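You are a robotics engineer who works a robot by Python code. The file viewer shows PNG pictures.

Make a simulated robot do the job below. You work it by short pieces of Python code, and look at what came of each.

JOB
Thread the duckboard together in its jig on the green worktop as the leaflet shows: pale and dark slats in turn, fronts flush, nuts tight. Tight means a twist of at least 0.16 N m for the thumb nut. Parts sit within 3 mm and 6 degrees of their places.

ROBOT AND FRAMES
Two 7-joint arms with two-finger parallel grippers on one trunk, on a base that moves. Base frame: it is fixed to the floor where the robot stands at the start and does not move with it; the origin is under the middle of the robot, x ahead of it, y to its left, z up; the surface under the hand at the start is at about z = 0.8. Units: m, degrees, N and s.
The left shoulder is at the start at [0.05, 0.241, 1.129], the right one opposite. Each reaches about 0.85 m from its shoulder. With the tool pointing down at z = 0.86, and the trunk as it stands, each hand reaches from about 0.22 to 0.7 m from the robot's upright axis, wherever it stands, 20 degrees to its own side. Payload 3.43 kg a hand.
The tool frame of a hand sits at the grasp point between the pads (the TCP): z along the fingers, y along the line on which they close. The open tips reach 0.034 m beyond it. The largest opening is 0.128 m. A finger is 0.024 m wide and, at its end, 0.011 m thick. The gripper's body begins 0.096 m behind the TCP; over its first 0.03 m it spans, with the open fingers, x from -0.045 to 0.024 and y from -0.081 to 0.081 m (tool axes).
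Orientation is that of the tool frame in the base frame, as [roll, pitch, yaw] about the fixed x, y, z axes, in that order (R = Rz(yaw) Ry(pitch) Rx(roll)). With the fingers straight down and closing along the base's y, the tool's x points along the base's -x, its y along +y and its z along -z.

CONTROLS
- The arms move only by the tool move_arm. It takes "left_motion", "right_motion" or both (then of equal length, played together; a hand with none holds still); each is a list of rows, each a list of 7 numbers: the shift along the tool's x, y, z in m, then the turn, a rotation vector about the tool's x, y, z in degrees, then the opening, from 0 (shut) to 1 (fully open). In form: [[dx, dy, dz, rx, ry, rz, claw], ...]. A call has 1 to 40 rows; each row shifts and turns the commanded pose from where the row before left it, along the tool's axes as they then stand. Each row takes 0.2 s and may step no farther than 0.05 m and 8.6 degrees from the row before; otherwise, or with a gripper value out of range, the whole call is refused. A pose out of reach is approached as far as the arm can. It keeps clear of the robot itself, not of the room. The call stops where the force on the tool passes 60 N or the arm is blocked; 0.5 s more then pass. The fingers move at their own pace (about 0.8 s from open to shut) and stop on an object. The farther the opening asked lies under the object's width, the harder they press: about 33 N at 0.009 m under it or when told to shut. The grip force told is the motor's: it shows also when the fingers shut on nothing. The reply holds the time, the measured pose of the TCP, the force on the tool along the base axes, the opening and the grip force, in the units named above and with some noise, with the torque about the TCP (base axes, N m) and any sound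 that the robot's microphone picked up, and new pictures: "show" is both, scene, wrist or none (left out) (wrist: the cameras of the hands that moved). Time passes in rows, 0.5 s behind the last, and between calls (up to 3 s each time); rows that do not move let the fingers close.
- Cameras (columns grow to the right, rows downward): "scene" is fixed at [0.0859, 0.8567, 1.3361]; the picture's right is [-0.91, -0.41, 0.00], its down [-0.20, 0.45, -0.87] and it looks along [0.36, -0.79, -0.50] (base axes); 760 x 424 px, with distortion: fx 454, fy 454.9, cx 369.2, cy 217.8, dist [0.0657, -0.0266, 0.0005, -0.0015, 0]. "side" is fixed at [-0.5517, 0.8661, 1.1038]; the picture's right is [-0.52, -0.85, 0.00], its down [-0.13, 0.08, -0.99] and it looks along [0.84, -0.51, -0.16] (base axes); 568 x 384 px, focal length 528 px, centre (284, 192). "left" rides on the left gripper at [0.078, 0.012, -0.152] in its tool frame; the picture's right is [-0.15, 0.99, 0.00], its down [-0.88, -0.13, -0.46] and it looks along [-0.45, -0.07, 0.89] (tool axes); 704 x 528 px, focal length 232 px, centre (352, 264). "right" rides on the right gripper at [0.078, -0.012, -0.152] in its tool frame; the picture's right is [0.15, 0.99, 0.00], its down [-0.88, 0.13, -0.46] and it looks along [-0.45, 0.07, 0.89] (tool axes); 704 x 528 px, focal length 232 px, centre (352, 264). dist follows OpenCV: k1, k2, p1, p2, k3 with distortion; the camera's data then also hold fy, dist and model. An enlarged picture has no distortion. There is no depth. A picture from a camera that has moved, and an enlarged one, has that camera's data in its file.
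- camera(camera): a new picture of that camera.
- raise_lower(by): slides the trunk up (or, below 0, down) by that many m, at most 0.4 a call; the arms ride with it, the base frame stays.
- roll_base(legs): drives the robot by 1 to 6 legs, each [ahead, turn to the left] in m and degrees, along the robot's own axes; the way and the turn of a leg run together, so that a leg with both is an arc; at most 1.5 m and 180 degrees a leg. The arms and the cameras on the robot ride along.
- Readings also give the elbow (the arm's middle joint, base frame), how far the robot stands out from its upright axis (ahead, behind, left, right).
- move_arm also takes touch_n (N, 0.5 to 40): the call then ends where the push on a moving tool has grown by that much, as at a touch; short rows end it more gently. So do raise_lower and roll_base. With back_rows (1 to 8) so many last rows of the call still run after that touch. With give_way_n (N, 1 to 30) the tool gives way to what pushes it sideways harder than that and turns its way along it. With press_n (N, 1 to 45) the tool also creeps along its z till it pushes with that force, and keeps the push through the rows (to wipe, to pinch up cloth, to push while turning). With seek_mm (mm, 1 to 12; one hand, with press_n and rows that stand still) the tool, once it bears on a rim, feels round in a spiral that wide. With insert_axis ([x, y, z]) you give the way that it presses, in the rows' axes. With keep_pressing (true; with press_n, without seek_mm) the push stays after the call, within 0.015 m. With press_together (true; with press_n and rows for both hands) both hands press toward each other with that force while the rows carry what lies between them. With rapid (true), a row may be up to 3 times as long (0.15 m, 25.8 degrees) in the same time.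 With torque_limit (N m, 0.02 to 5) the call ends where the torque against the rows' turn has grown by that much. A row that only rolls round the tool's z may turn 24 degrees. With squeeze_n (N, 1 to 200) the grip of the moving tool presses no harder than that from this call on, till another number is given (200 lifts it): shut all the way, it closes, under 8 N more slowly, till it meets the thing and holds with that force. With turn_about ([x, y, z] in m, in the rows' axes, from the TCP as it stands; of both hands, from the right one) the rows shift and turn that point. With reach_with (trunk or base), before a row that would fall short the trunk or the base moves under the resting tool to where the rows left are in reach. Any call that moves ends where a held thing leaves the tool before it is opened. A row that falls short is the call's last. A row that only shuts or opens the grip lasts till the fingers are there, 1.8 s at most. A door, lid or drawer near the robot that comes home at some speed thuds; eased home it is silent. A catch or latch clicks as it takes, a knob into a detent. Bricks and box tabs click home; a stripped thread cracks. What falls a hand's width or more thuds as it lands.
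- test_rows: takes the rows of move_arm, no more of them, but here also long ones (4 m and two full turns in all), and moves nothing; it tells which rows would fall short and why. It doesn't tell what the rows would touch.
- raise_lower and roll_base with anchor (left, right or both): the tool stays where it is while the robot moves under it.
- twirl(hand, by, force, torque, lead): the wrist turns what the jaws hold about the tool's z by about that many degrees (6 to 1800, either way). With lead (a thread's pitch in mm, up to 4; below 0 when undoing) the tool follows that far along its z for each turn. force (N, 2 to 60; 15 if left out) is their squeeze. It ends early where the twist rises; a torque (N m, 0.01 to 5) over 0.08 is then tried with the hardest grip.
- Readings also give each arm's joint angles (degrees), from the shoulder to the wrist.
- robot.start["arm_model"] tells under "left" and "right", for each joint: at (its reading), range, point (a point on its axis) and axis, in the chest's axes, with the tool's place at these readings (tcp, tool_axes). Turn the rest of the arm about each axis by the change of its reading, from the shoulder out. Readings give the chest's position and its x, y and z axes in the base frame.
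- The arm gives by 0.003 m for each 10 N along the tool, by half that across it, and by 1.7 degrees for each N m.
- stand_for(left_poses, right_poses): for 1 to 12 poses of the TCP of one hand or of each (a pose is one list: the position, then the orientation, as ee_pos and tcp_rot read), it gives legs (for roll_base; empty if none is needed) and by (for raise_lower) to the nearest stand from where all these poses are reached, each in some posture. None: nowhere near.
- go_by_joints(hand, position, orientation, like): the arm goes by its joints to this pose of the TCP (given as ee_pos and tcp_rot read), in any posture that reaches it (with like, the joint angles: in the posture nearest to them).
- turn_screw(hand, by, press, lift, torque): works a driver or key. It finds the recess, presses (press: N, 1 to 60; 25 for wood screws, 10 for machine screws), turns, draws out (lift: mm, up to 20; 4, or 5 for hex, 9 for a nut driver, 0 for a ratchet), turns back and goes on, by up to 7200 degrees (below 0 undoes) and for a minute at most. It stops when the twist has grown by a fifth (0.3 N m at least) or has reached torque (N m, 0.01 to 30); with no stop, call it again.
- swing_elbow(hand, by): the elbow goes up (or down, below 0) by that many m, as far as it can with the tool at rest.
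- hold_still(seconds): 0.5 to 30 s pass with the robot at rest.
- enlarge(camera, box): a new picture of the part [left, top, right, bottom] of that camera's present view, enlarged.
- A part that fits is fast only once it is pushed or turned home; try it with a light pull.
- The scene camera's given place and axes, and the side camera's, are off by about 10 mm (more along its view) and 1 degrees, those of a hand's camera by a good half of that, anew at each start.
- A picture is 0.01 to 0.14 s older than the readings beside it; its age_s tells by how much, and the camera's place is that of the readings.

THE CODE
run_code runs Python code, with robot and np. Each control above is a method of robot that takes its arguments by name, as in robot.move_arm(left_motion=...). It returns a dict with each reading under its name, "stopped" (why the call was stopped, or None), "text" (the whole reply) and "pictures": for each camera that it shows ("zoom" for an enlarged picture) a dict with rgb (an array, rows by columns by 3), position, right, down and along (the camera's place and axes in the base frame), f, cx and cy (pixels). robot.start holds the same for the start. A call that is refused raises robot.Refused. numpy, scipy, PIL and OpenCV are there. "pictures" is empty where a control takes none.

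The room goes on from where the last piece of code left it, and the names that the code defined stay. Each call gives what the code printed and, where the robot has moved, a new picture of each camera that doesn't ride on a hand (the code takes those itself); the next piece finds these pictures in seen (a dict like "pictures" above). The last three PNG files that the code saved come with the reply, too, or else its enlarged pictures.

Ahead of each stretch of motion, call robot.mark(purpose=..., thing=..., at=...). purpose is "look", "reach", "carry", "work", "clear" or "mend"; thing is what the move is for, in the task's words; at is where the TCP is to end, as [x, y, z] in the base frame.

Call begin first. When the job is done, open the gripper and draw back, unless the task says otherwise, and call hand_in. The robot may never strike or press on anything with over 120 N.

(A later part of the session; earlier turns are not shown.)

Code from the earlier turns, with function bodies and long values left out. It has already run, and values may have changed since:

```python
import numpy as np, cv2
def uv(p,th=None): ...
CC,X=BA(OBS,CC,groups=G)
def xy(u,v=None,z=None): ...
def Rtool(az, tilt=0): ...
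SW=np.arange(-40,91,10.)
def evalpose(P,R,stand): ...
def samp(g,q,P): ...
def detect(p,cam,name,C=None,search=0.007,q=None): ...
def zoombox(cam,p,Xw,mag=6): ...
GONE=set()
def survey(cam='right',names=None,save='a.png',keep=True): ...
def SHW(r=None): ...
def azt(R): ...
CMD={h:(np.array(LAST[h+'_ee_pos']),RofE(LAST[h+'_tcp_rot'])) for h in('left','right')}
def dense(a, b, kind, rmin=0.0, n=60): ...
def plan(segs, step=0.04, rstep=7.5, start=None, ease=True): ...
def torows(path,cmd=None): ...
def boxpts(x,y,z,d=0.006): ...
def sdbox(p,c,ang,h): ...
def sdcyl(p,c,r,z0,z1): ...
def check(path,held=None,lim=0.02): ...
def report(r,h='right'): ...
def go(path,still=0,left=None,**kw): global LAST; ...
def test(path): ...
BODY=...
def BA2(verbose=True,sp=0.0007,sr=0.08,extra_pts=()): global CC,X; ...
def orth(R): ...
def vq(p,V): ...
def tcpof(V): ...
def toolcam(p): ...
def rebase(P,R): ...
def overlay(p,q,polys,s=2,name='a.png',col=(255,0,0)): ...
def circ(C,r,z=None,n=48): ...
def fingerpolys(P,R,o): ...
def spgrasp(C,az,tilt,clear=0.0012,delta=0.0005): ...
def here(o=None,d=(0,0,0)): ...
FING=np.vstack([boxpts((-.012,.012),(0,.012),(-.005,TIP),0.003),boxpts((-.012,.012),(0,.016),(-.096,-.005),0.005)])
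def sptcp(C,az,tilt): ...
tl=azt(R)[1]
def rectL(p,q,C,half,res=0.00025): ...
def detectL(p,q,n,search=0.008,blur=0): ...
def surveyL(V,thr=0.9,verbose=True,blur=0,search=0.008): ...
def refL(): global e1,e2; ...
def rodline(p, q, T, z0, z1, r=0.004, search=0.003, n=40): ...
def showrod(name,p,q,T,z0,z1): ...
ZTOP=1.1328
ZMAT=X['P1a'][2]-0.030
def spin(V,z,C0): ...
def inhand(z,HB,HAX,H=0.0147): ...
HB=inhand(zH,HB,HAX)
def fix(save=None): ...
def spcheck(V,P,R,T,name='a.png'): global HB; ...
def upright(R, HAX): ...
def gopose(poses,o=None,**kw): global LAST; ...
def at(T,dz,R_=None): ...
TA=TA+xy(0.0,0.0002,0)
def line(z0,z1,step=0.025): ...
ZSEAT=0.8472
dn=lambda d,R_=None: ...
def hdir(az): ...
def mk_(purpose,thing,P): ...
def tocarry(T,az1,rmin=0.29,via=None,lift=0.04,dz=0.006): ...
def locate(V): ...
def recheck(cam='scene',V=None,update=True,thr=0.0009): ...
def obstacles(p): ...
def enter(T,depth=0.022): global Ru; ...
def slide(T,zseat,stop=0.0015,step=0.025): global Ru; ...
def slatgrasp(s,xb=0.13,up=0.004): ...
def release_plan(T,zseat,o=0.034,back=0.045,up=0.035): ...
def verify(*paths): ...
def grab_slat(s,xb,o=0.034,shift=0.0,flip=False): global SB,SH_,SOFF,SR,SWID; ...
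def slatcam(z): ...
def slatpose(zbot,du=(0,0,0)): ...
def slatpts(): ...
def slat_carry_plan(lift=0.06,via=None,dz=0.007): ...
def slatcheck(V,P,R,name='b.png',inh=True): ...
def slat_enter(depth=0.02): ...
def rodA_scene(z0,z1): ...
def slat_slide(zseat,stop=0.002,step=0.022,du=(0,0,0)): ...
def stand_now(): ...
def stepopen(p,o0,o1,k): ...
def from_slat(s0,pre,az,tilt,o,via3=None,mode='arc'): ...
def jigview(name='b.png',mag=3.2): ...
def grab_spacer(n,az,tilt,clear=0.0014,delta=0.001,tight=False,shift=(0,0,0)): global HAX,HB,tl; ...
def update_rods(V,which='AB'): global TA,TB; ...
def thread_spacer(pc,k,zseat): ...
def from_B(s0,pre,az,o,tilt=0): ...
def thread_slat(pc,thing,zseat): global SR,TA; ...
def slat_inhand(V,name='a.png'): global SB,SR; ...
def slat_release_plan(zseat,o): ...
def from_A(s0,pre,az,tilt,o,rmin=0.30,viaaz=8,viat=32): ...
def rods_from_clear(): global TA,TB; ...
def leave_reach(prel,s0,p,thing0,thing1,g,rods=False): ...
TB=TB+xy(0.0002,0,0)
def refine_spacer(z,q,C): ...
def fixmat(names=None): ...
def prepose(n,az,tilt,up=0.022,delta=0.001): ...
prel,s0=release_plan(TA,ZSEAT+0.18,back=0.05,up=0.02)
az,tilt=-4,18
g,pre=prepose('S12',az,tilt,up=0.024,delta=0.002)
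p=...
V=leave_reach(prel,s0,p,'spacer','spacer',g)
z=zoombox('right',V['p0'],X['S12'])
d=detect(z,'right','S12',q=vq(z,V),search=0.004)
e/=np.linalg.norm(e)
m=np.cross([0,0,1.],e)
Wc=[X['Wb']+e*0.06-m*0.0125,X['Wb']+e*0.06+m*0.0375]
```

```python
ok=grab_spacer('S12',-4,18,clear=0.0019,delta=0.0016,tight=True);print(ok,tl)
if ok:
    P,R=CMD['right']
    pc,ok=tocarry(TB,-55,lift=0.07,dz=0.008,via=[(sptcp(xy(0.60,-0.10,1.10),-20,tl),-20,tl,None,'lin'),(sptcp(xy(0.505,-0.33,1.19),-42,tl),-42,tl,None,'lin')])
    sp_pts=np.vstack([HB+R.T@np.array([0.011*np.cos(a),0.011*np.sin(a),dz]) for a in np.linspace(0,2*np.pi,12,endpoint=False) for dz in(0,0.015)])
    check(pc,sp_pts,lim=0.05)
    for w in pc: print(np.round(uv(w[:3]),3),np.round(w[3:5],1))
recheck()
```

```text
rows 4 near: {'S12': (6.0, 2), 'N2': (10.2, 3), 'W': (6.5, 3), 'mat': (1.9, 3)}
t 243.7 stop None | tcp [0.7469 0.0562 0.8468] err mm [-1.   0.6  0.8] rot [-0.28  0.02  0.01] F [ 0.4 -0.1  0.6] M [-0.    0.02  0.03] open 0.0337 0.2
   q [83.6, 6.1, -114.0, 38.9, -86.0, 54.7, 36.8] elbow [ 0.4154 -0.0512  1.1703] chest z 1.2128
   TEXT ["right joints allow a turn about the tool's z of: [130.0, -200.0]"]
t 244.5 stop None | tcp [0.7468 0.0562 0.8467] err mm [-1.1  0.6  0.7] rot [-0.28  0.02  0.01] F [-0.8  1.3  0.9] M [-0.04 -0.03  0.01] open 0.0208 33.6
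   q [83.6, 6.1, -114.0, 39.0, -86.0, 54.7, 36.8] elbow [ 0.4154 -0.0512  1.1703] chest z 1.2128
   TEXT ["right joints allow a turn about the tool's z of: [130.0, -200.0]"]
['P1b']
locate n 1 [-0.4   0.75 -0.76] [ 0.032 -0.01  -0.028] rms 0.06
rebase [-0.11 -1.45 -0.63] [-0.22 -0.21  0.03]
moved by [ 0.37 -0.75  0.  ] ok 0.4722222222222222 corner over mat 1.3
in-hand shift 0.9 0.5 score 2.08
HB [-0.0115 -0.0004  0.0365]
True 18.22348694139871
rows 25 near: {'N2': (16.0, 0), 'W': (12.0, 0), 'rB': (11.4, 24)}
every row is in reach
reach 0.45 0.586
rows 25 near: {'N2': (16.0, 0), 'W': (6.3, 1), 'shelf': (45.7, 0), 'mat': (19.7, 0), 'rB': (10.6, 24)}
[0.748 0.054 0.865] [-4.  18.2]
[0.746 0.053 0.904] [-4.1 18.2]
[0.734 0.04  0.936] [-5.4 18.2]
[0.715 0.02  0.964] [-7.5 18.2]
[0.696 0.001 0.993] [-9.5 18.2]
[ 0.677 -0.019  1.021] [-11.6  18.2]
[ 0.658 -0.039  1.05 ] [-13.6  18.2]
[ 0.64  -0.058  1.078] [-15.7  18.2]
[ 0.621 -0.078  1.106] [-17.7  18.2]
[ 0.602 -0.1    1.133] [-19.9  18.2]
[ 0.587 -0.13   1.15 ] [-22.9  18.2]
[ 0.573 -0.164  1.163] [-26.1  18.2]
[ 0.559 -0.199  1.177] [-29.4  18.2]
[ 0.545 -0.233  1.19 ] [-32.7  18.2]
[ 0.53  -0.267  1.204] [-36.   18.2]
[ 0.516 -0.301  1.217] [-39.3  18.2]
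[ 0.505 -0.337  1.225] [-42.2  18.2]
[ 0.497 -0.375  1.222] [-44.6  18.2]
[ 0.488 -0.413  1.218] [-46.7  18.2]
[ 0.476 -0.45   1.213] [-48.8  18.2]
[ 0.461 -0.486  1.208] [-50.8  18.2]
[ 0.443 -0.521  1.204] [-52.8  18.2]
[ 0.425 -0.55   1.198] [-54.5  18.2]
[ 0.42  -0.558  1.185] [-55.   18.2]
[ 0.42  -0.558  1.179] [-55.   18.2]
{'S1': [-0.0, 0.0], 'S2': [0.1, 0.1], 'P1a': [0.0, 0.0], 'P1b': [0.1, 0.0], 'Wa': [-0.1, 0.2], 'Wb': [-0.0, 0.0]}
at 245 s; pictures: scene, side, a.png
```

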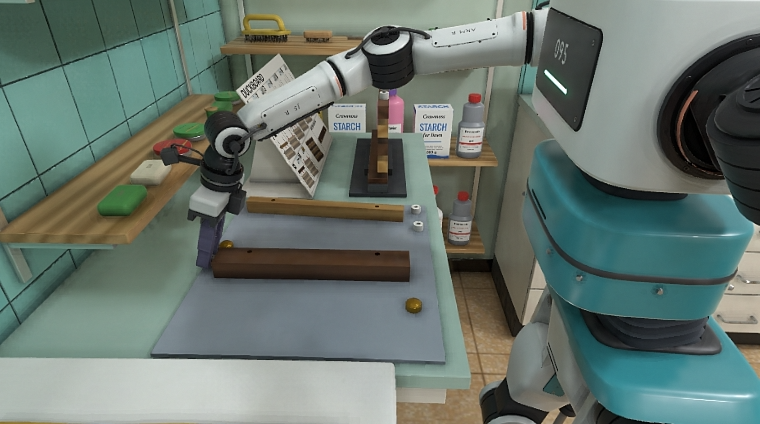

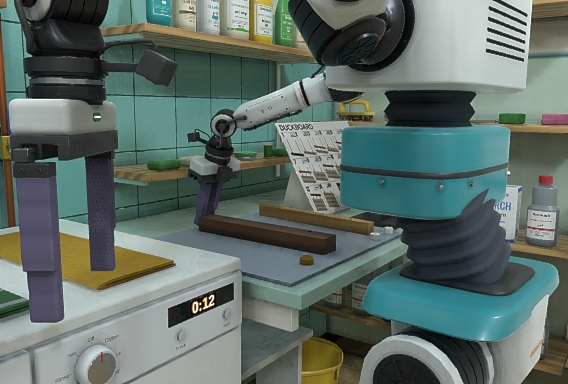

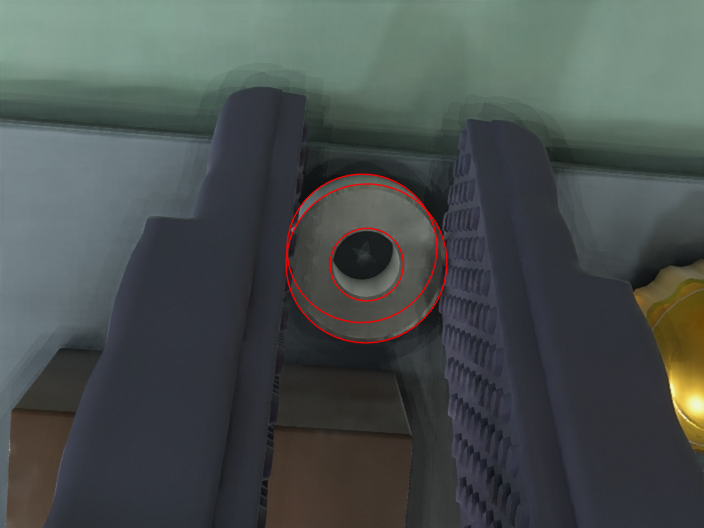

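```python
ps_=np.array([np.r_[sptcp(np.r_[TB[:2],z],-55,tl),-55,tl,0] for z in np.linspace(ZTOP,ZSEAT+0.18,5)])
assert verify(pc,ps_)
print(thread_spacer(pc,1,ZSEAT+0.18))
```

```text
every row is in reach | reach 0.45 0.586
t 249.9 stop None | tcp [ 0.4229 -0.5575  1.1807] err mm [3.  1.  1.6] rot [-0.01  0.23  0.24] F [ 0.2 -0.1  0.1] M [ 0.   -0.04  0.  ] open 0.0208 32.7
   q [139.2, 70.0, -121.9, 40.2, -96.9, 94.0, 14.8] elbow [ 0.1742 -0.3084  1.2967] chest z 1.2108
   TEXT ["right joints allow a turn about the tool's z of: [150.0, -180.0]"]
locate n 18 [ 0.71 -0.59  0.11] [-0.096 -0.06  -0.025] rms 0.97
rebase [2.69 1.04 1.99] [0.02 0.17 0.29]
A scene 1.06 1.112 off 0.03 dir [ 1.     -0.0009  0.    ] w 8.14 q 34.2
A hand 1.06 1.112 off 3.27 dir [-0.994  -0.1096  0.    ] w 7.98 q 1.6
B hand 1.0321999999999998 1.08 off 3.12 dir [-0.4547 -0.8907  0.    ] w 8.04 q 1.6
rods shift [ 0.03  0.   -0.  ] [ 0.4223 -0.3187  1.1328] [ 0.4206 -0.5587  1.1328]
in-hand shift 0.0 0.0 score 2.21
spacer - tip mm [2.57 1.06 9.98] axis [ 0.   -0.14]
rod 1.0 1.08 off 0.21 dir [-0.4547 -0.8907  0.    ] w 8.14 q 2.1
t 251.9 stop None | tcp [ 0.4212 -0.5574  1.1488] err mm [ 1.1  1.  -0.3] rot [ 0.11  0.06 -0.06] F [ 0.3 -0.7 -0.3] M [-0.01  0.03 -0.03] open 0.0208 32.9
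   q [138.2, 74.7, -121.9, 46.5, -98.0, 91.7, 17.5] elbow [ 0.1586 -0.3164  1.2788] chest z 1.2108
   TEXT ["right joints allow a turn about the tool's z of: [150.0, -190.0]"]
locate n 17 [ 0.59  0.18 -0.43] [-0.054 -0.112  0.07 ] rms 0.97
rebase [ 0.35  0.24 -0.14] [ 0.16 -0.01  0.04]
in-hand shift 0.0 0.0 score 2.15
spacer - tip mm [  0.35   0.35 -22.15] axis [-0.01 -0.16]
rod 1.0 1.08 off 0.94 dir [-0.5011 -0.8654  0.    ] w 8.2 q 1.6
rows 5 near: {'rB': (6.8, 0), 'stack': (2.8, 4)}
t 253.4 stop None | tcp [ 0.4196 -0.5579  1.0658] err mm [-0.5  0.5 -1.2] rot [ 0.06  0.13 -0.13] F [-1.  -0.5  0.2] M [ 0.01 -0.04  0.  ] open 0.0208 32.9
   q [130.7, 82.1, -122.6, 55.4, -97.3, 82.7, 22.3] elbow [ 0.1402 -0.3239  1.241 ] chest z 1.2108
   TEXT ["right joints allow a turn about the tool's z of: [150.0, -190.0]"]
locate n 13 [0.77 0.25 1.88] [ 0.055 -0.108  0.033] rms 0.73
rebase [ 0.21 -0.33 -0.37] [ 0.02  0.04 -0.05]
in-hand shift 0.0 0.0 score 2.04
spacer - tip mm [ 0.18 -0.31  1.13] axis [ 0.04 -0.02]
rod 1.0 1.08 off 0.05 dir [-0.506  -0.8625  0.    ] w 8.14 q 11.6
gap 0.001128750792912081
True
at 253 s; pictures: scene, side, a.png, b.png
```

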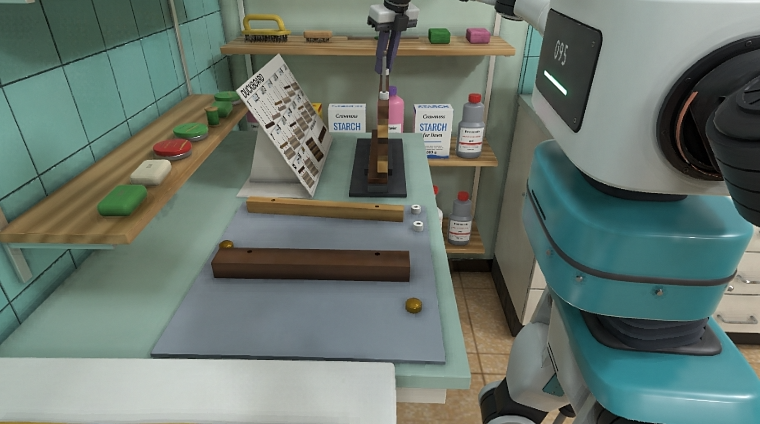

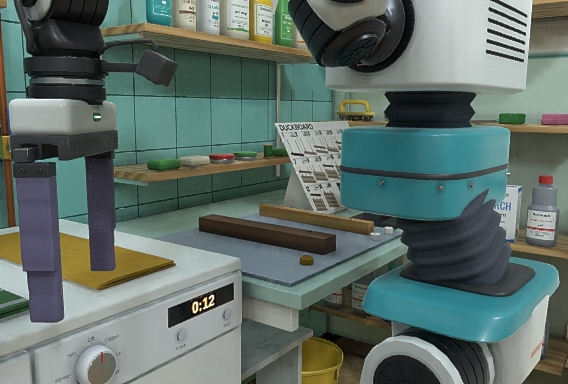

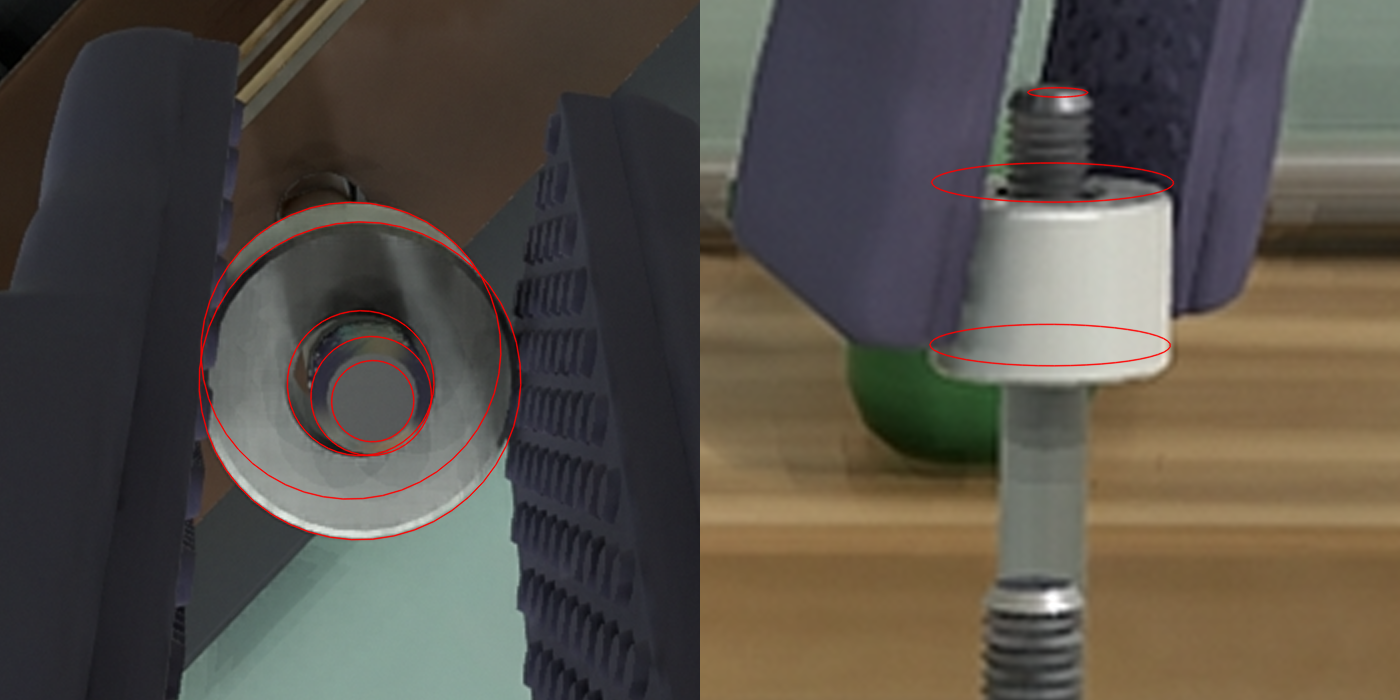

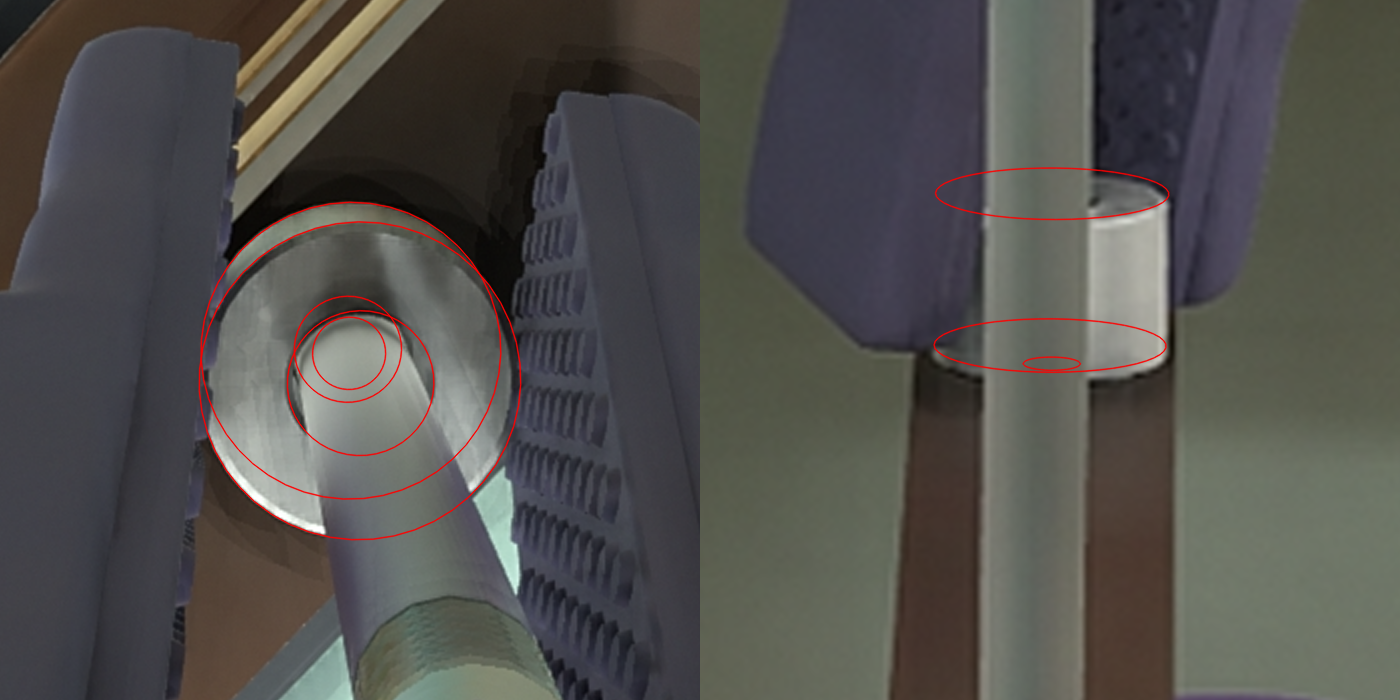

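```python
prel,s0=release_plan(TB,ZSEAT+0.18,back=0.045,up=0.03)
check(prel,lim=0.03)
g,azs=slatgrasp('P1',0.128);pre=g+[0,0,0.036];print(uv(g),azs)
p=plan([(xy(0.475,-0.40,1.108),-42,12,None,'lin'),(xy(0.515,-0.23,1.06),-20,4,None,'lin'),(pre+[0,0,0.04],azs,0,None,'lin'),(pre,azs,0,None,'lin',0,0.6)],start=s0,step=0.042,rstep=7.8)
p=stepopen(p,s0[3],0.038,len(p)//2)
check(p,lim=0.06);print(verify(prel,p))
for w in np.vstack([prel,p]): print(np.round(uv(w[:3]),3),np.round(w[3:6],3))
def armclear(w):
    r=evalpose(w[:3],Rtool(w[3],w[4]),stand_now())
    return r
print(SW)
q,o=armclear(np.r_[g,azs,0]);print(np.round(np.column_stack([SW,q,o]),3))
```

```text
rows 5 near: {'rB': (6.7, 0), 'stack': (1.6, 0)}
[ 0.5459 -0.1403  0.8461] -5.591275466726616
rows 15 near: {'rB': (26.0, 0), 'stack': (33.3, 0), 'rA': (25.3, 8), 'P1': (11.9, 14), 'mat': (40.0, 14)}
every row is in reach | reach 0.447 0.559
True
[ 0.42  -0.559  1.066] [-54.714  18.185   0.   ]
[ 0.42  -0.559  1.066] [-54.714  18.185   0.034]
[ 0.413 -0.549  1.074] [-54.714  18.185   0.034]
[ 0.4   -0.53   1.089] [-54.714  18.185   0.034]
[ 0.394 -0.522  1.096] [-54.714  18.185   0.034]
[ 0.405 -0.505  1.097] [-52.963  17.334   0.034]
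[ 0.428 -0.472  1.101] [-49.462  15.63    0.034]
[ 0.45  -0.438  1.104] [-45.961  13.927   0.034]
[ 0.47  -0.404  1.106] [-42.278  12.213   0.034]
[ 0.483 -0.367  1.099] [-37.735  10.449   0.034]
[ 0.492 -0.329  1.088] [-32.824   8.663   0.034]
[ 0.501 -0.291  1.077] [-27.914   6.878   0.034]
[ 0.51  -0.253  1.066] [-23.014   5.098   0.038]
[ 0.518 -0.222  1.046] [-18.713   3.662   0.038]
[ 0.525 -0.2    1.014] [-15.167   2.658   0.038]
[ 0.533 -0.178  0.98 ] [-11.686   1.692   0.038]
[ 0.54  -0.157  0.947] [-8.205  0.726  0.038]
[ 0.545 -0.142  0.917] [-5.889  0.083  0.038]
[ 0.546 -0.14   0.892] [-5.591 -0.     0.038]
[ 0.546 -0.14   0.882] [-5.591 -0.     0.038]
[-40. -30. -20. -10.   0.  10.  20.  30.  40.  50.  60.  70.  80.  90.]
[[ -40.      37.944   38.617  -30.731   85.848 -130.72   103.397   22.67    11.603    0.144    0.274]
 [ -30.      43.209   44.029  -41.641   85.848 -122.711   97.855   26.872   17.145    0.133    0.294]
 [ -20.      50.409   48.523  -54.28    85.848 -115.195   91.807   30.227   23.193    0.124    0.309]
 [ -10.      59.599   51.726  -68.77    85.848 -108.025   85.381   32.772   29.619    0.116    0.32 ]
 [   0.      70.32    53.269  -84.713   85.848 -101.035   78.692   34.521   36.308    0.111    0.327]
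 [  10.      81.476   52.929 -101.072   85.848  -94.041   71.841   35.458   43.159    0.109    0.33 ]
 [  20.      91.747   50.759 -116.587   85.848  -86.83    64.931   35.515   30.413    0.113    0.33 ]
 [  30.     100.249   47.052 -130.431   85.848  -79.138   58.072   34.555   16.569    0.123    0.325]
 [  40.     106.737   42.192 -142.423   85.848  -70.629   51.4     32.349    4.577    0.138    0.315]
 [  50.     -68.623  143.47    27.202   85.848  -60.86    45.097   28.546   -2.623    0.154    0.302]
 [  60.     -65.534  149.655   18.069   85.848  -49.266   39.426   22.662   -2.655    0.17     0.288]
 [  70.     -63.722  156.158    9.814   85.848  -35.258   34.767   14.181   -9.158    0.185    0.272]
 [  80.     -62.978  162.821    2.125   85.848  -18.586   31.625    2.916  -15.821    0.198    0.256]
 [  90.     -63.167  169.518   -5.258   85.848    0.      30.502  -10.322  -22.518    0.208    0.242]]
at 253 s; pictures: scene, side
```

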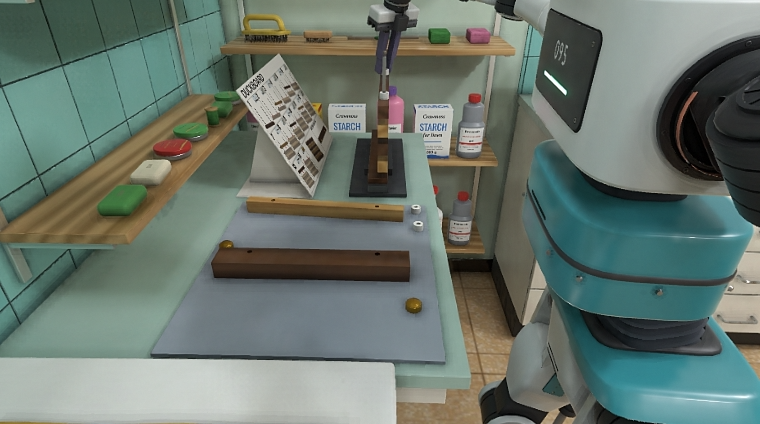

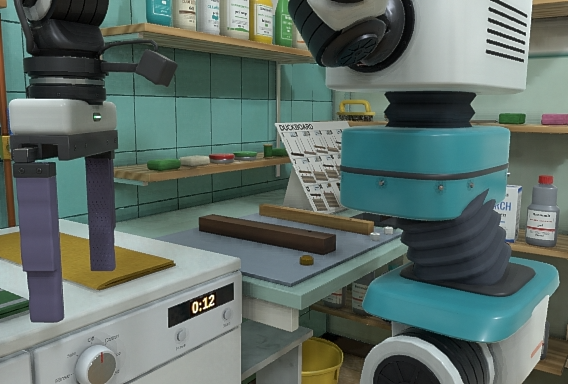

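```python
p=plan([(xy(0.475,-0.40,1.11),-42,12,None,'lin'),(xy(0.52,-0.22,1.068),-20,4,None,'lin'),(pre+[0,0,0.04],azs,0,None,'lin'),(pre,azs,0,None,'lin',0,0.6)],start=s0,step=0.042,rstep=7.8)
p=stepopen(p,s0[3],0.038,len(p)//2)
V=leave_reach(prel,s0,p,'spacer','pale slat',g,rods=True)
jigview('c.png')
```

```text
rows 15 near: {'rB': (26.1, 0), 'stack': (33.6, 0), 'rA': (35.6, 7), 'P1': (11.9, 14)}
every row is in reach | reach 0.448 0.559
t 255.2 stop None | tcp [ 0.3942 -0.521   1.097 ] err mm [-0.   1.   1.2] rot [-0.12  0.15 -0.05] F [0.1 1.  0. ] M [-0.01  0.01  0.  ] open 0.0338 0.1
   q [138.3, 90.3, -116.5, 71.3, -106.9, 94.8, 28.3] elbow [ 0.1055 -0.3266  1.2159] chest z 1.2108
   TEXT ["right joints allow a turn about the tool's z of: [140.0, -200.0]"]
locate n 15 [2.02 0.71 1.31] [-0.04  -0.112 -0.107] rms 1.03
A scene 1.06 1.112 off -0.0 dir [ 1.     -0.0008  0.    ] w 8.08 q 16.1
A hand 1.0521999999999998 1.0921999999999998 off 2.32 dir [-1.      0.0005  0.    ] w 7.88 q 1.4
B hand 1.0521999999999998 1.0921999999999998 off 0.3 dir [ 0.9973 -0.073   0.    ] w 8.04 q 8.5
rods shift [-0.    0.28 -0.02] [ 0.4223 -0.3187  1.1328] [ 0.4208 -0.5587  1.1328]
t 258.6 stop None | tcp [ 0.547  -0.1383  0.8819] err mm [ 1.1  2.  -0.2] rot [-0.18  0.22 -0.01] F [0.9 0.7 0.5] M [ 0.03 -0.    0.01] open 0.0378 0.1
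   q [101.0, 50.2, -124.0, 88.1, -81.4, 65.2, 35.4] elbow [ 0.298  -0.2567  1.2413] chest z 1.2121
   TEXT ["right joints allow a turn about the tool's z of: [140.0, -200.0]"]
['P1a', 'P1b', 'Wb', 'L02', 'L03']
locate n 5 [ 1.64  1.09 -0.12] [0.128 0.046 0.007] rms 1.23
rebase [ 2.35  1.09 -0.43] [-0.1   0.2  -0.01]
at 259 s; pictures: scene, side, b.png, c.png
```

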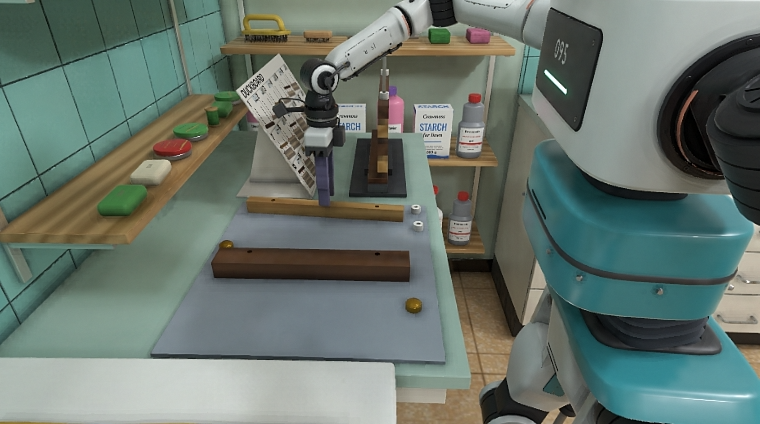

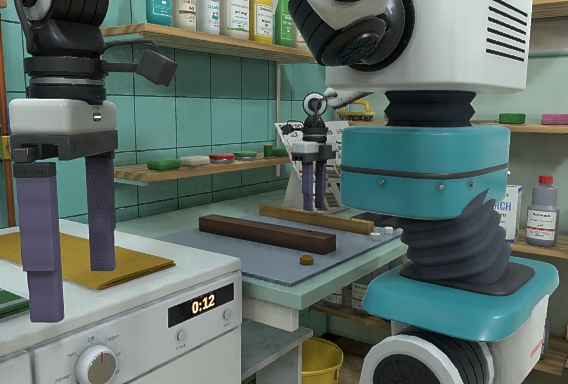

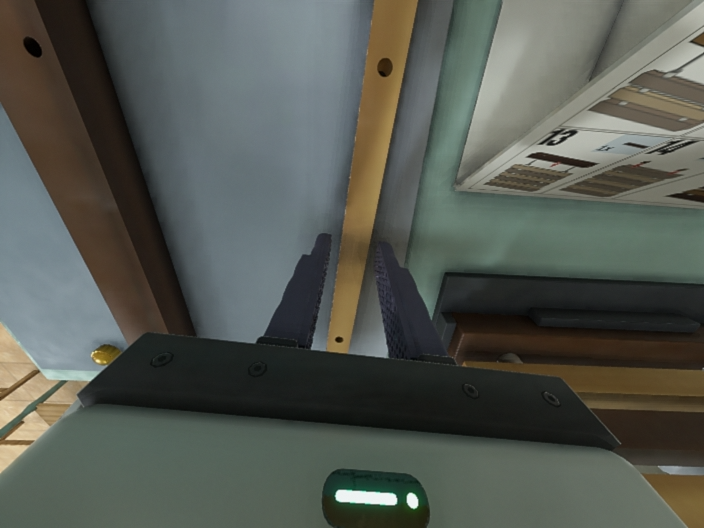

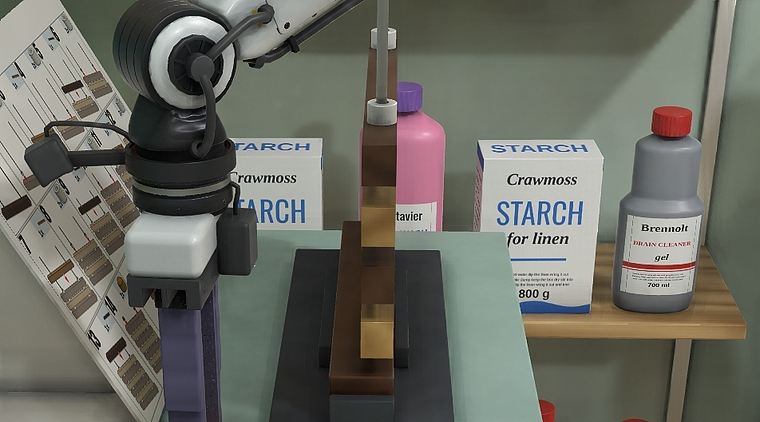

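```python
grab_slat('P1',0.128,o=0.038)
zz=slatpose(ZTOP+0.025)[0][2]
pc,ok=slat_carry_plan(lift=0.06,dz=0.009,via=[(xy(0.515,-0.135,1.07),-10,0,None,'lin'),(xy(0.495,-0.17,zz),-28,0,None,'lin')])
for w in pc: print(np.round(uv(w[:3]),3),np.round(w[3:5],1))
```

```text
t 260.4 stop None | tcp [ 0.5453 -0.1409  0.8455] err mm [-0.6 -0.5 -0.6] rot [ 0.06 -0.41 -0.01] F [-0.1  0.8  0.2] M [ 0.01 -0.01  0.  ] open 0.0244 32.9
   q [96.6, 49.6, -124.4, 86.6, -83.5, 60.7, 35.7] elbow [ 0.3086 -0.2551  1.2266] chest z 1.2121
   TEXT ["right joints allow a turn about the tool's z of: [140.0, -200.0]"]
['L02', 'L03']
locate n 2 [ 1.18  0.79 -0.34] [ 0.057 -0.047  0.026] rms 0.57
rebase [ 0.32 -0.46  0.72] [ 0.12 -0.4  -0.  ]
hole b moved [ 0.21 -0.07  0.  ] 1.0 0.00489092744079324
hole in hand shift [0.   0.02 0.  ] r 4.9 ok 1.0
L edge y 0.03 yaw 0.025 inl 1.0
R edge y -0.04 yaw 0.028 inl 1.0
SB [ 0.1278 -0.0004  0.0106] tilt/yaw in hand [-0.16 -0.39 -0.03]
rows 21 near: {'S1': (24.9, 0), 'S2': (33.0, 0), 'mat': (19.5, 0), 'rA': (9.1, 20), 'rB': (9.1, 20)}
every row is in reach | reach 0.434 0.56
[ 0.546 -0.141  0.867] [-5.6  0.3]
[ 0.545 -0.141  0.907] [-5.8  0. ]
[ 0.539 -0.139  0.946] [-6.6  0. ]
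[ 0.531 -0.138  0.985] [-7.7  0. ]
[ 0.524 -0.137  1.024] [-8.8  0. ]
[ 0.516 -0.137  1.063] [-10.3   0. ]
[ 0.51  -0.144  1.102] [-14.5   0. ]
[ 0.504 -0.154  1.14 ] [-19.8   0. ]
[ 0.498 -0.165  1.177] [-25.2   0. ]
[ 0.491 -0.183  1.197] [-31.1   0. ]
[ 0.484 -0.21   1.198] [-37.6   0.1]
[ 0.476 -0.237  1.199] [-44.    0.1]
[ 0.468 -0.264  1.199] [-50.5   0.1]
[ 0.461 -0.291  1.199] [-57.    0.2]
[ 0.453 -0.318  1.2  ] [-63.5   0.2]
[ 0.445 -0.346  1.2  ] [-70.    0.3]
[ 0.438 -0.373  1.201] [-76.5   0.3]
[ 0.43  -0.4    1.201] [-82.9   0.3]
[ 0.423 -0.424  1.2  ] [-88.7   0.4]
[ 0.421 -0.431  1.188] [-90.4   0.4]
[ 0.421 -0.431  1.182] [-90.4   0.4]
at 260 s; pictures: scene, side, a.png
```

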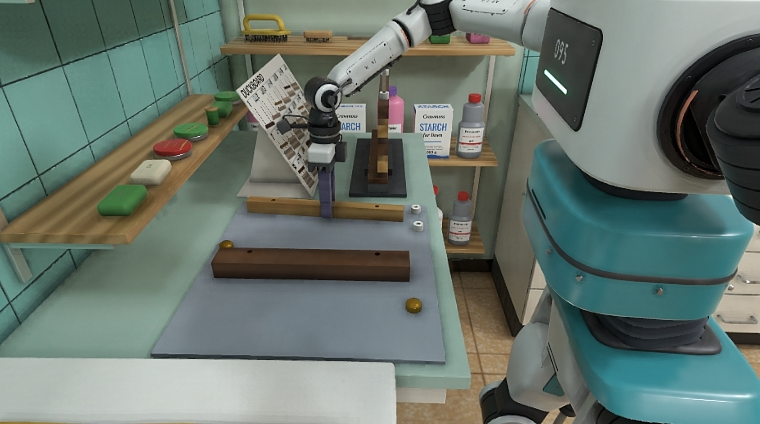

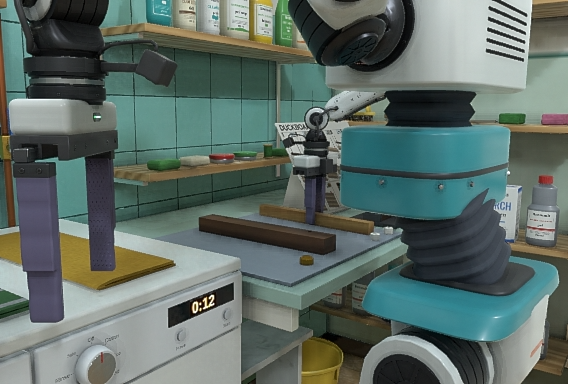

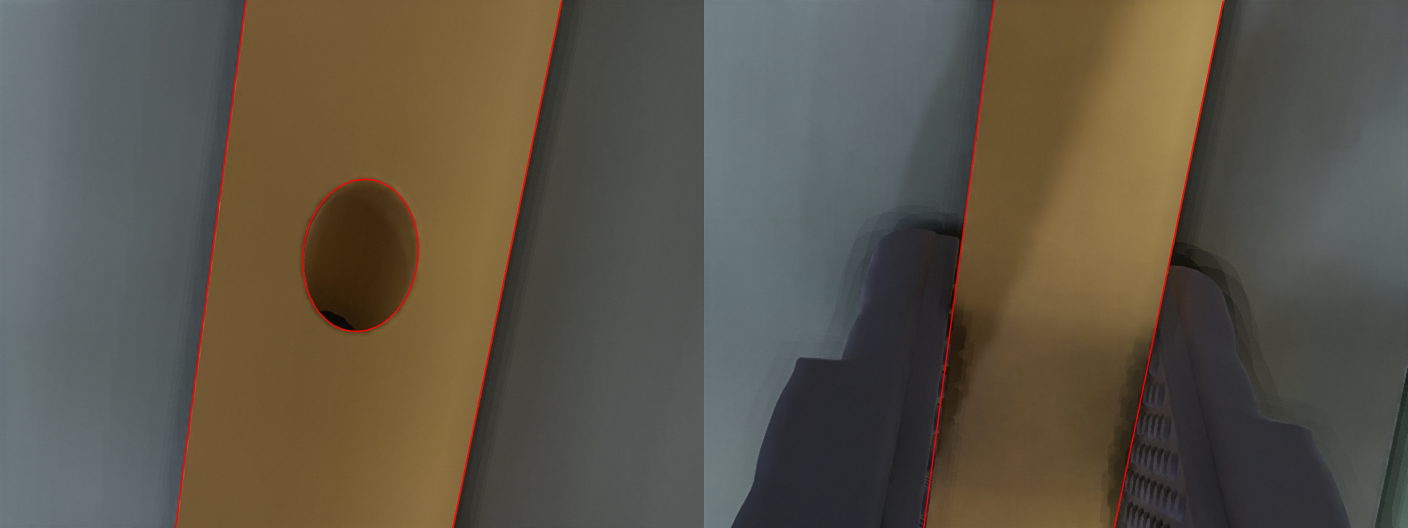

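```python
print(thread_slat(pc,'pale slat',ZSEAT+0.195))
```

```text
t 265.1 stop None | tcp [ 0.4203 -0.4305  1.1806] err mm [-0.9  0.4 -0.9] rot [-0.11  0.1  -0.13] F [ 0.5  0.5 -2.2] M [ 0.03 -0.    0.01] open 0.0244 32.9
   q [141.4, 70.4, -122.0, 56.5, -87.0, 112.9, 68.5] elbow [ 0.1743 -0.3064  1.2985] chest z 1.2111
   TEXT ["right joints allow a turn about the tool's z of: [100.0, -240.0]"]
locate n 14 [ 0.37 -1.06  0.04] [ 0.029 -0.065 -0.   ] rms 0.61
rebase [-1.75  0.68 -0.82] [-0.14 -0.   -0.13]
A scene 1.07 1.11 off -0.01 dir [ 1.     -0.0008  0.    ] w 8.06 q 15.1
hole in hand shift [-0.14 -0.24  0.  ] r 4.94 ok 0.9444444444444444
L edge y -0.04 yaw -0.049 inl 0.86
R edge y -0.01 yaw 0.005 inl 1.0
SB [ 0.1277 -0.0001  0.0106] tilt/yaw in hand [-0.   -0.39 -0.01]
hole a - tip A [-1.69  0.73  7.9 ] hole b - tip B [-2.31  0.74  8.49] roll -0.0
t 266.9 stop None | tcp [ 0.4213 -0.432   1.1536] err mm [-0.2 -1.   1.1] rot [-0.01  0.1  -0.05] F [-0.3  0.7 -2.1] M [ 0.01 -0.    0.03] open 0.0244 32.5
   q [142.1, 72.4, -126.5, 59.7, -85.3, 109.1, 69.6] elbow [ 0.1642 -0.3095  1.2897] chest z 1.21
   TEXT ["right joints allow a turn about the tool's z of: [100.0, -240.0]"]
locate n 15 [ 1.44 -0.    0.03] [ 0.007 -0.102  0.073] rms 0.64
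rebase [-0.02 -0.22  0.69] [-0.08  0.02 -0.04]
hole in hand shift [ 0.04 -0.01  0.  ] r 4.94 ok 0.9722222222222222
L edge y 0.22 yaw -0.047 inl 0.9
R edge y 0.21 yaw 0.014 inl 1.0
SB [ 0.1277 -0.0001  0.0106] tilt/yaw in hand [-0.   -0.39 -0.  ]
hole a - tip A [  0.08  -0.33 -19.48] hole b - tip B [ -0.14  -0.32 -19.12] roll 0.02
rows 5 near: {}
every row is in reach | reach 0.53 0.546
t 268.4 stop None | tcp [ 0.4209 -0.4308  1.0833] err mm [-0.6  0.1 -0.6] rot [-0.11  0.1  -0.16] F [ 0.  -0.7 -1.4] M [-0.01 -0.02 -0.01] open 0.0244 32.8
   q [136.6, 78.7, -126.9, 67.4, -86.4, 101.5, 72.6] elbow [ 0.1504 -0.3173  1.2563] chest z 1.21
   TEXT ["right joints allow a turn about the tool's z of: [100.0, -240.0]"]
locate n 13 [ 2.03  0.33 -0.48] [ 0.129 -0.22   0.042] rms 0.98
rebase [ 0.09  0.4  -1.14] [-0.14  0.06 -0.1 ]
hole in hand shift [0.12 0.17 0.  ] r 5.21 ok 0.6666666666666666
L edge y 0.25 yaw -0.043 inl 0.82
R edge y 0.19 yaw 0.042 inl 1.0
SB [ 0.1277 -0.0001  0.0106] tilt/yaw in hand [-0.   -0.39 -0.02]
hole a - tip A [  0.17   0.3  -90.02] hole b - tip B [ -0.18   0.3  -89.42] roll 0.06
gaps 0.5846643838067767 1.183820950407144
True
at 268 s; pictures: scene, side, a.png, b.png, c.png
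```

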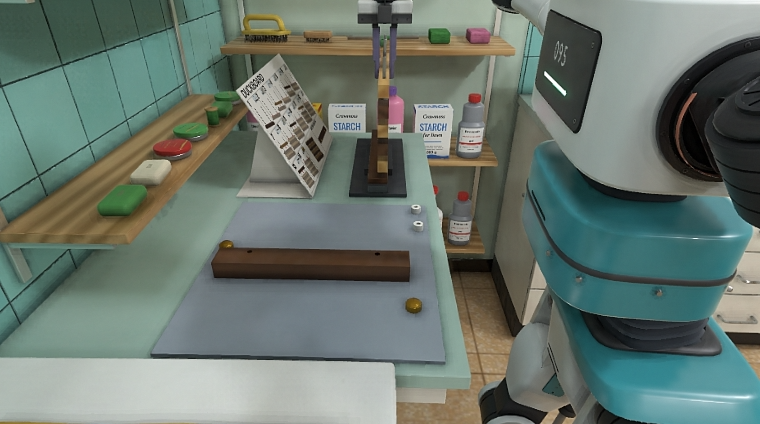

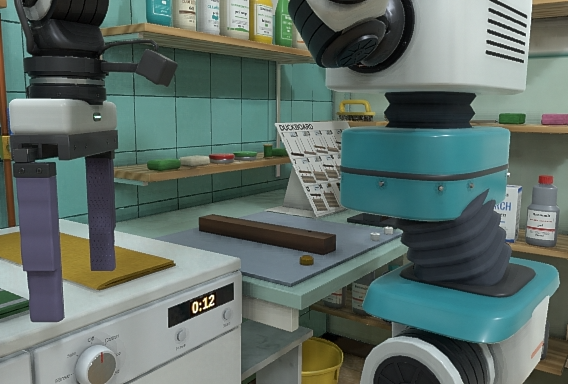

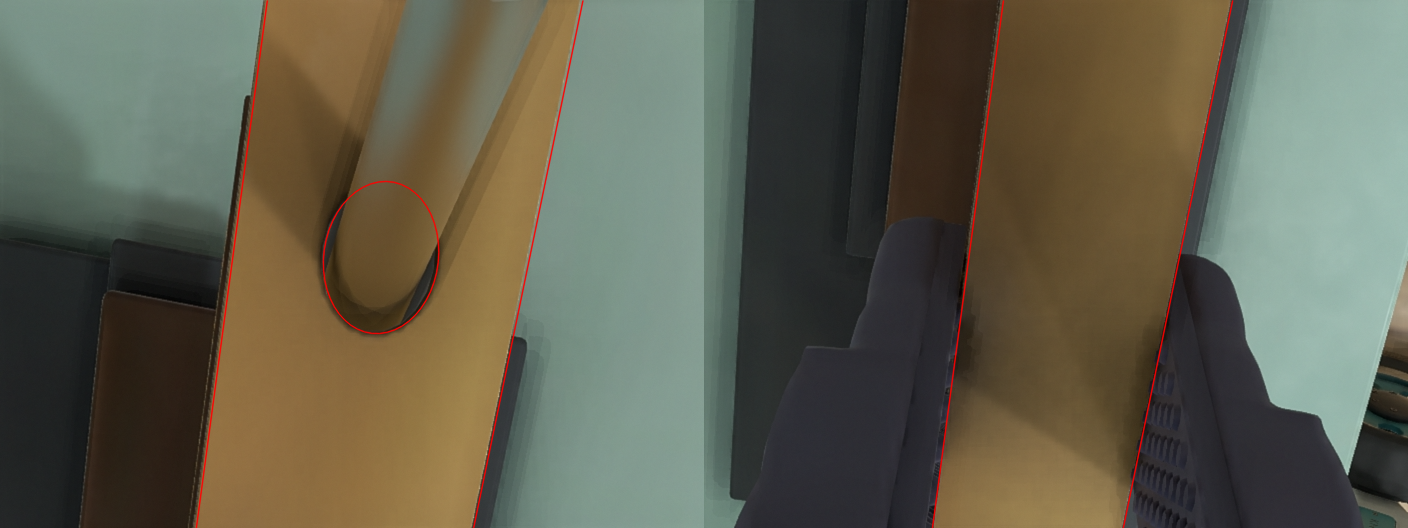

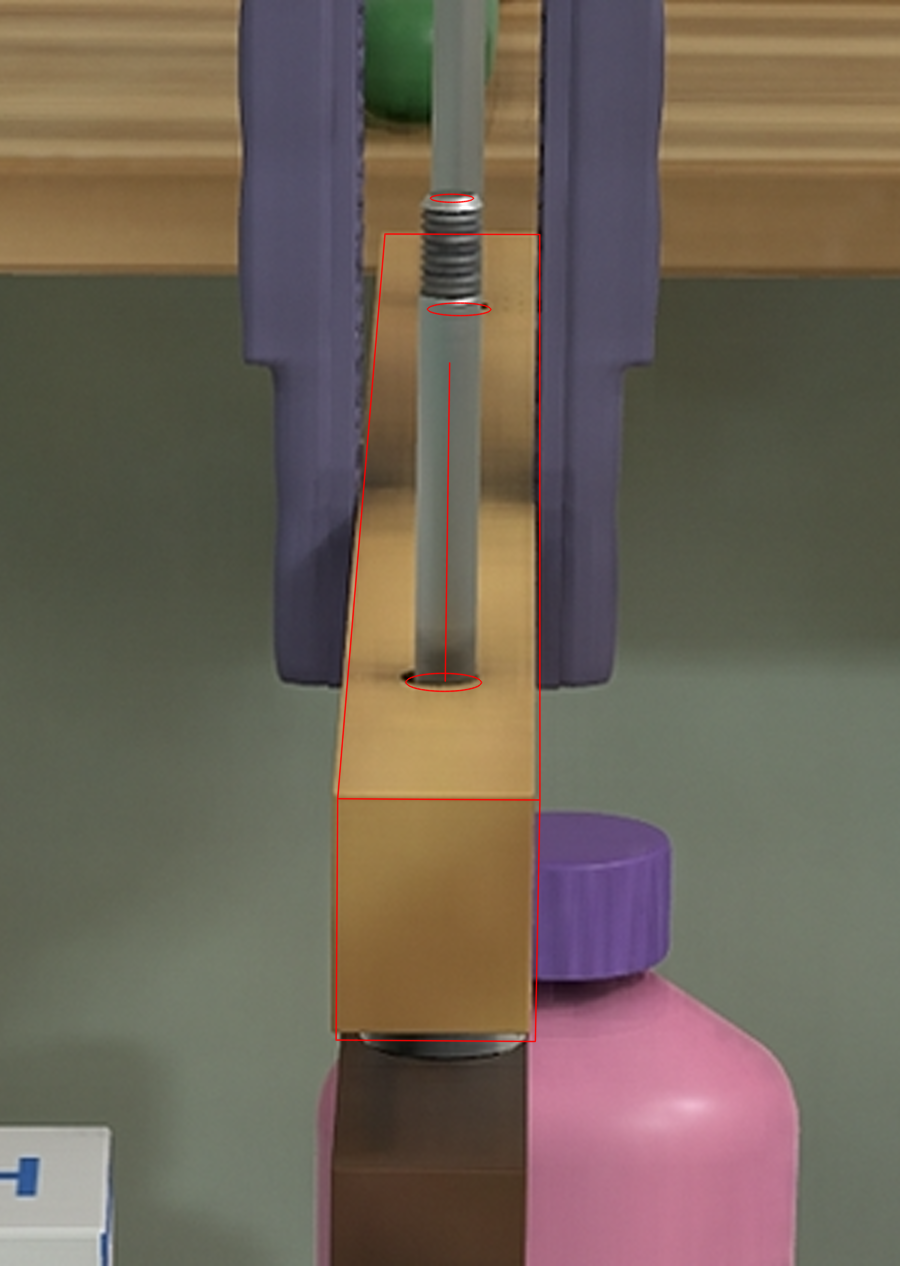

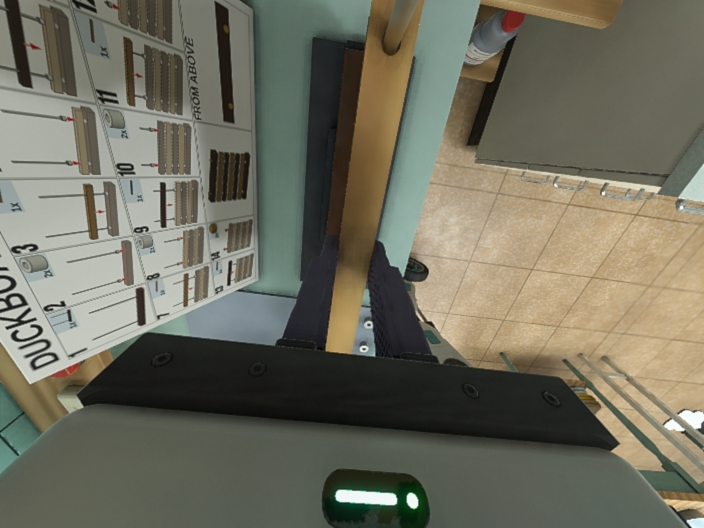

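```python
prel,s0=slat_release_plan(ZSEAT+0.195,0.036)
STACK=ZSEAT+0.225
az,tilt=-80,18
g,pre=prepose('S1',az,tilt,up=0.024,delta=0.002)
p=plan([(xy(0.372,-0.40,1.135),-89,3,None,'lin'),(xy(0.352,-0.27,1.115),-85,9,None,'lin'),(xy(0.345,-0.175,1.0),-82,15,None,'lin'),(pre+[0,0,0.035],az,tilt,None,'lin'),(pre,az,tilt,None,'lin',0,0.6)],start=s0,step=0.042,rstep=7.8)
check(p,lim=0.06);print(verify(prel,p,np.r_[g,az,tilt,0.036][None]))
for w in np.vstack([prel,p]): print(np.round(uv(w[:3]),3),np.round(w[3:6],3))
q,o=armclear(np.r_[g,az,tilt]);print(np.round(np.column_stack([SW,q,o]),3))
```

```text
rows 13 near: {'stack': (22.4, 0), 'rA': (23.3, 3), 'S1': (12.4, 12), 'mat': (25.2, 12)}
right hand would fall short: row 8, 9, 10 (row 8: joint 1, 6 at its end (1 is at the shoulder); short by 0.031 m and 2.0 degrees; another posture of the arm reaches the last pose; with reach_with the robot looks for a place from which the rows are in reach) | reach 0.243 0.54
False
[ 0.422 -0.431  1.082] [-90.444   0.531   0.   ]
[ 0.422 -0.431  1.082] [-90.444   0.531   0.036]
[ 0.422 -0.431  1.094] [-90.444   0.531   0.036]
[ 0.422 -0.431  1.118] [-90.444   0.531   0.036]
[ 0.422 -0.431  1.127] [-90.444   0.531   0.036]
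[ 0.404 -0.42   1.13 ] [-89.931   1.408   0.036]
[ 0.375 -0.394  1.133] [-88.851   3.193   0.036]
[ 0.365 -0.355  1.128] [-87.628   5.058   0.036]
[ 0.359 -0.315  1.122] [-86.372   6.942   0.036]
[ 0.353 -0.276  1.112] [-85.175   8.796   0.036]
[ 0.35  -0.246  1.086] [-84.239  10.522   0.036]
[ 0.348 -0.219  1.054] [-83.4    12.2     0.036]
[ 0.346 -0.193  1.021] [-82.561  13.878   0.036]
[ 0.345 -0.173  0.986] [-81.715  15.404   0.036]
[ 0.345 -0.164  0.945] [-80.859  16.711   0.036]
[ 0.345 -0.158  0.907] [-80.159  17.762   0.036]
[ 0.345 -0.156  0.879] [-80.     18.      0.036]
[ 0.345 -0.156  0.869] [-80.     18.      0.036]
[[ -40.      -7.502   43.781   -8.836  134.366 -154.185  115.342  105.388   -0.342    0.25     0.191]
 [ -30.      -4.674   52.665  -15.147  134.366 -147.139  110.755  114.237    4.245    0.244    0.195]
 [ -20.       0.904   61.228  -24.031  134.366 -141.099  105.271  122.193    9.634    0.236    0.197]
 [ -10.      12.1     69.028  -38.413  134.366 -136.012   99.08   129.353    9.634    0.227    0.197]
 [   0.      35.108   74.796  -64.534  134.366 -131.79    92.342  135.859    9.634    0.218    0.197]
 [  10.      71.219   75.771 -103.73   134.366 -128.347   85.186  141.87     9.634    0.208    0.197]
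 [  20.      99.31    71.191 -134.921  134.366 -125.62    77.718  147.549    9.634    0.198    0.197]
 [  30.     -66.569  116.167   27.801  134.366 -123.585   70.023  153.067   -0.569    0.192    0.197]
 [  40.     -59.638  124.557   17.608  134.366 -122.267   62.175  158.617    6.362    0.193    0.197]
 [  50.     -56.115  133.365   10.665  134.366 -121.771   54.247  164.44     7.56     0.199    0.197]
 [  60.     -54.414  142.357    5.325  134.366 -122.326   46.319  170.88     1.12     0.21     0.197]
 [  70.     -53.834  151.424    0.812  134.366 -124.39    38.502  178.493   -6.493    0.223    0.197]
 [  80.     -54.049  160.501   -3.295  134.366 -128.879   30.982 -171.725  -13.501    0.236    0.197]
 [  90.     -54.913  169.543   -7.266  134.366 -137.623   24.131 -157.871  -22.543    0.248    0.197]]
at 268 s; pictures: scene, side
```

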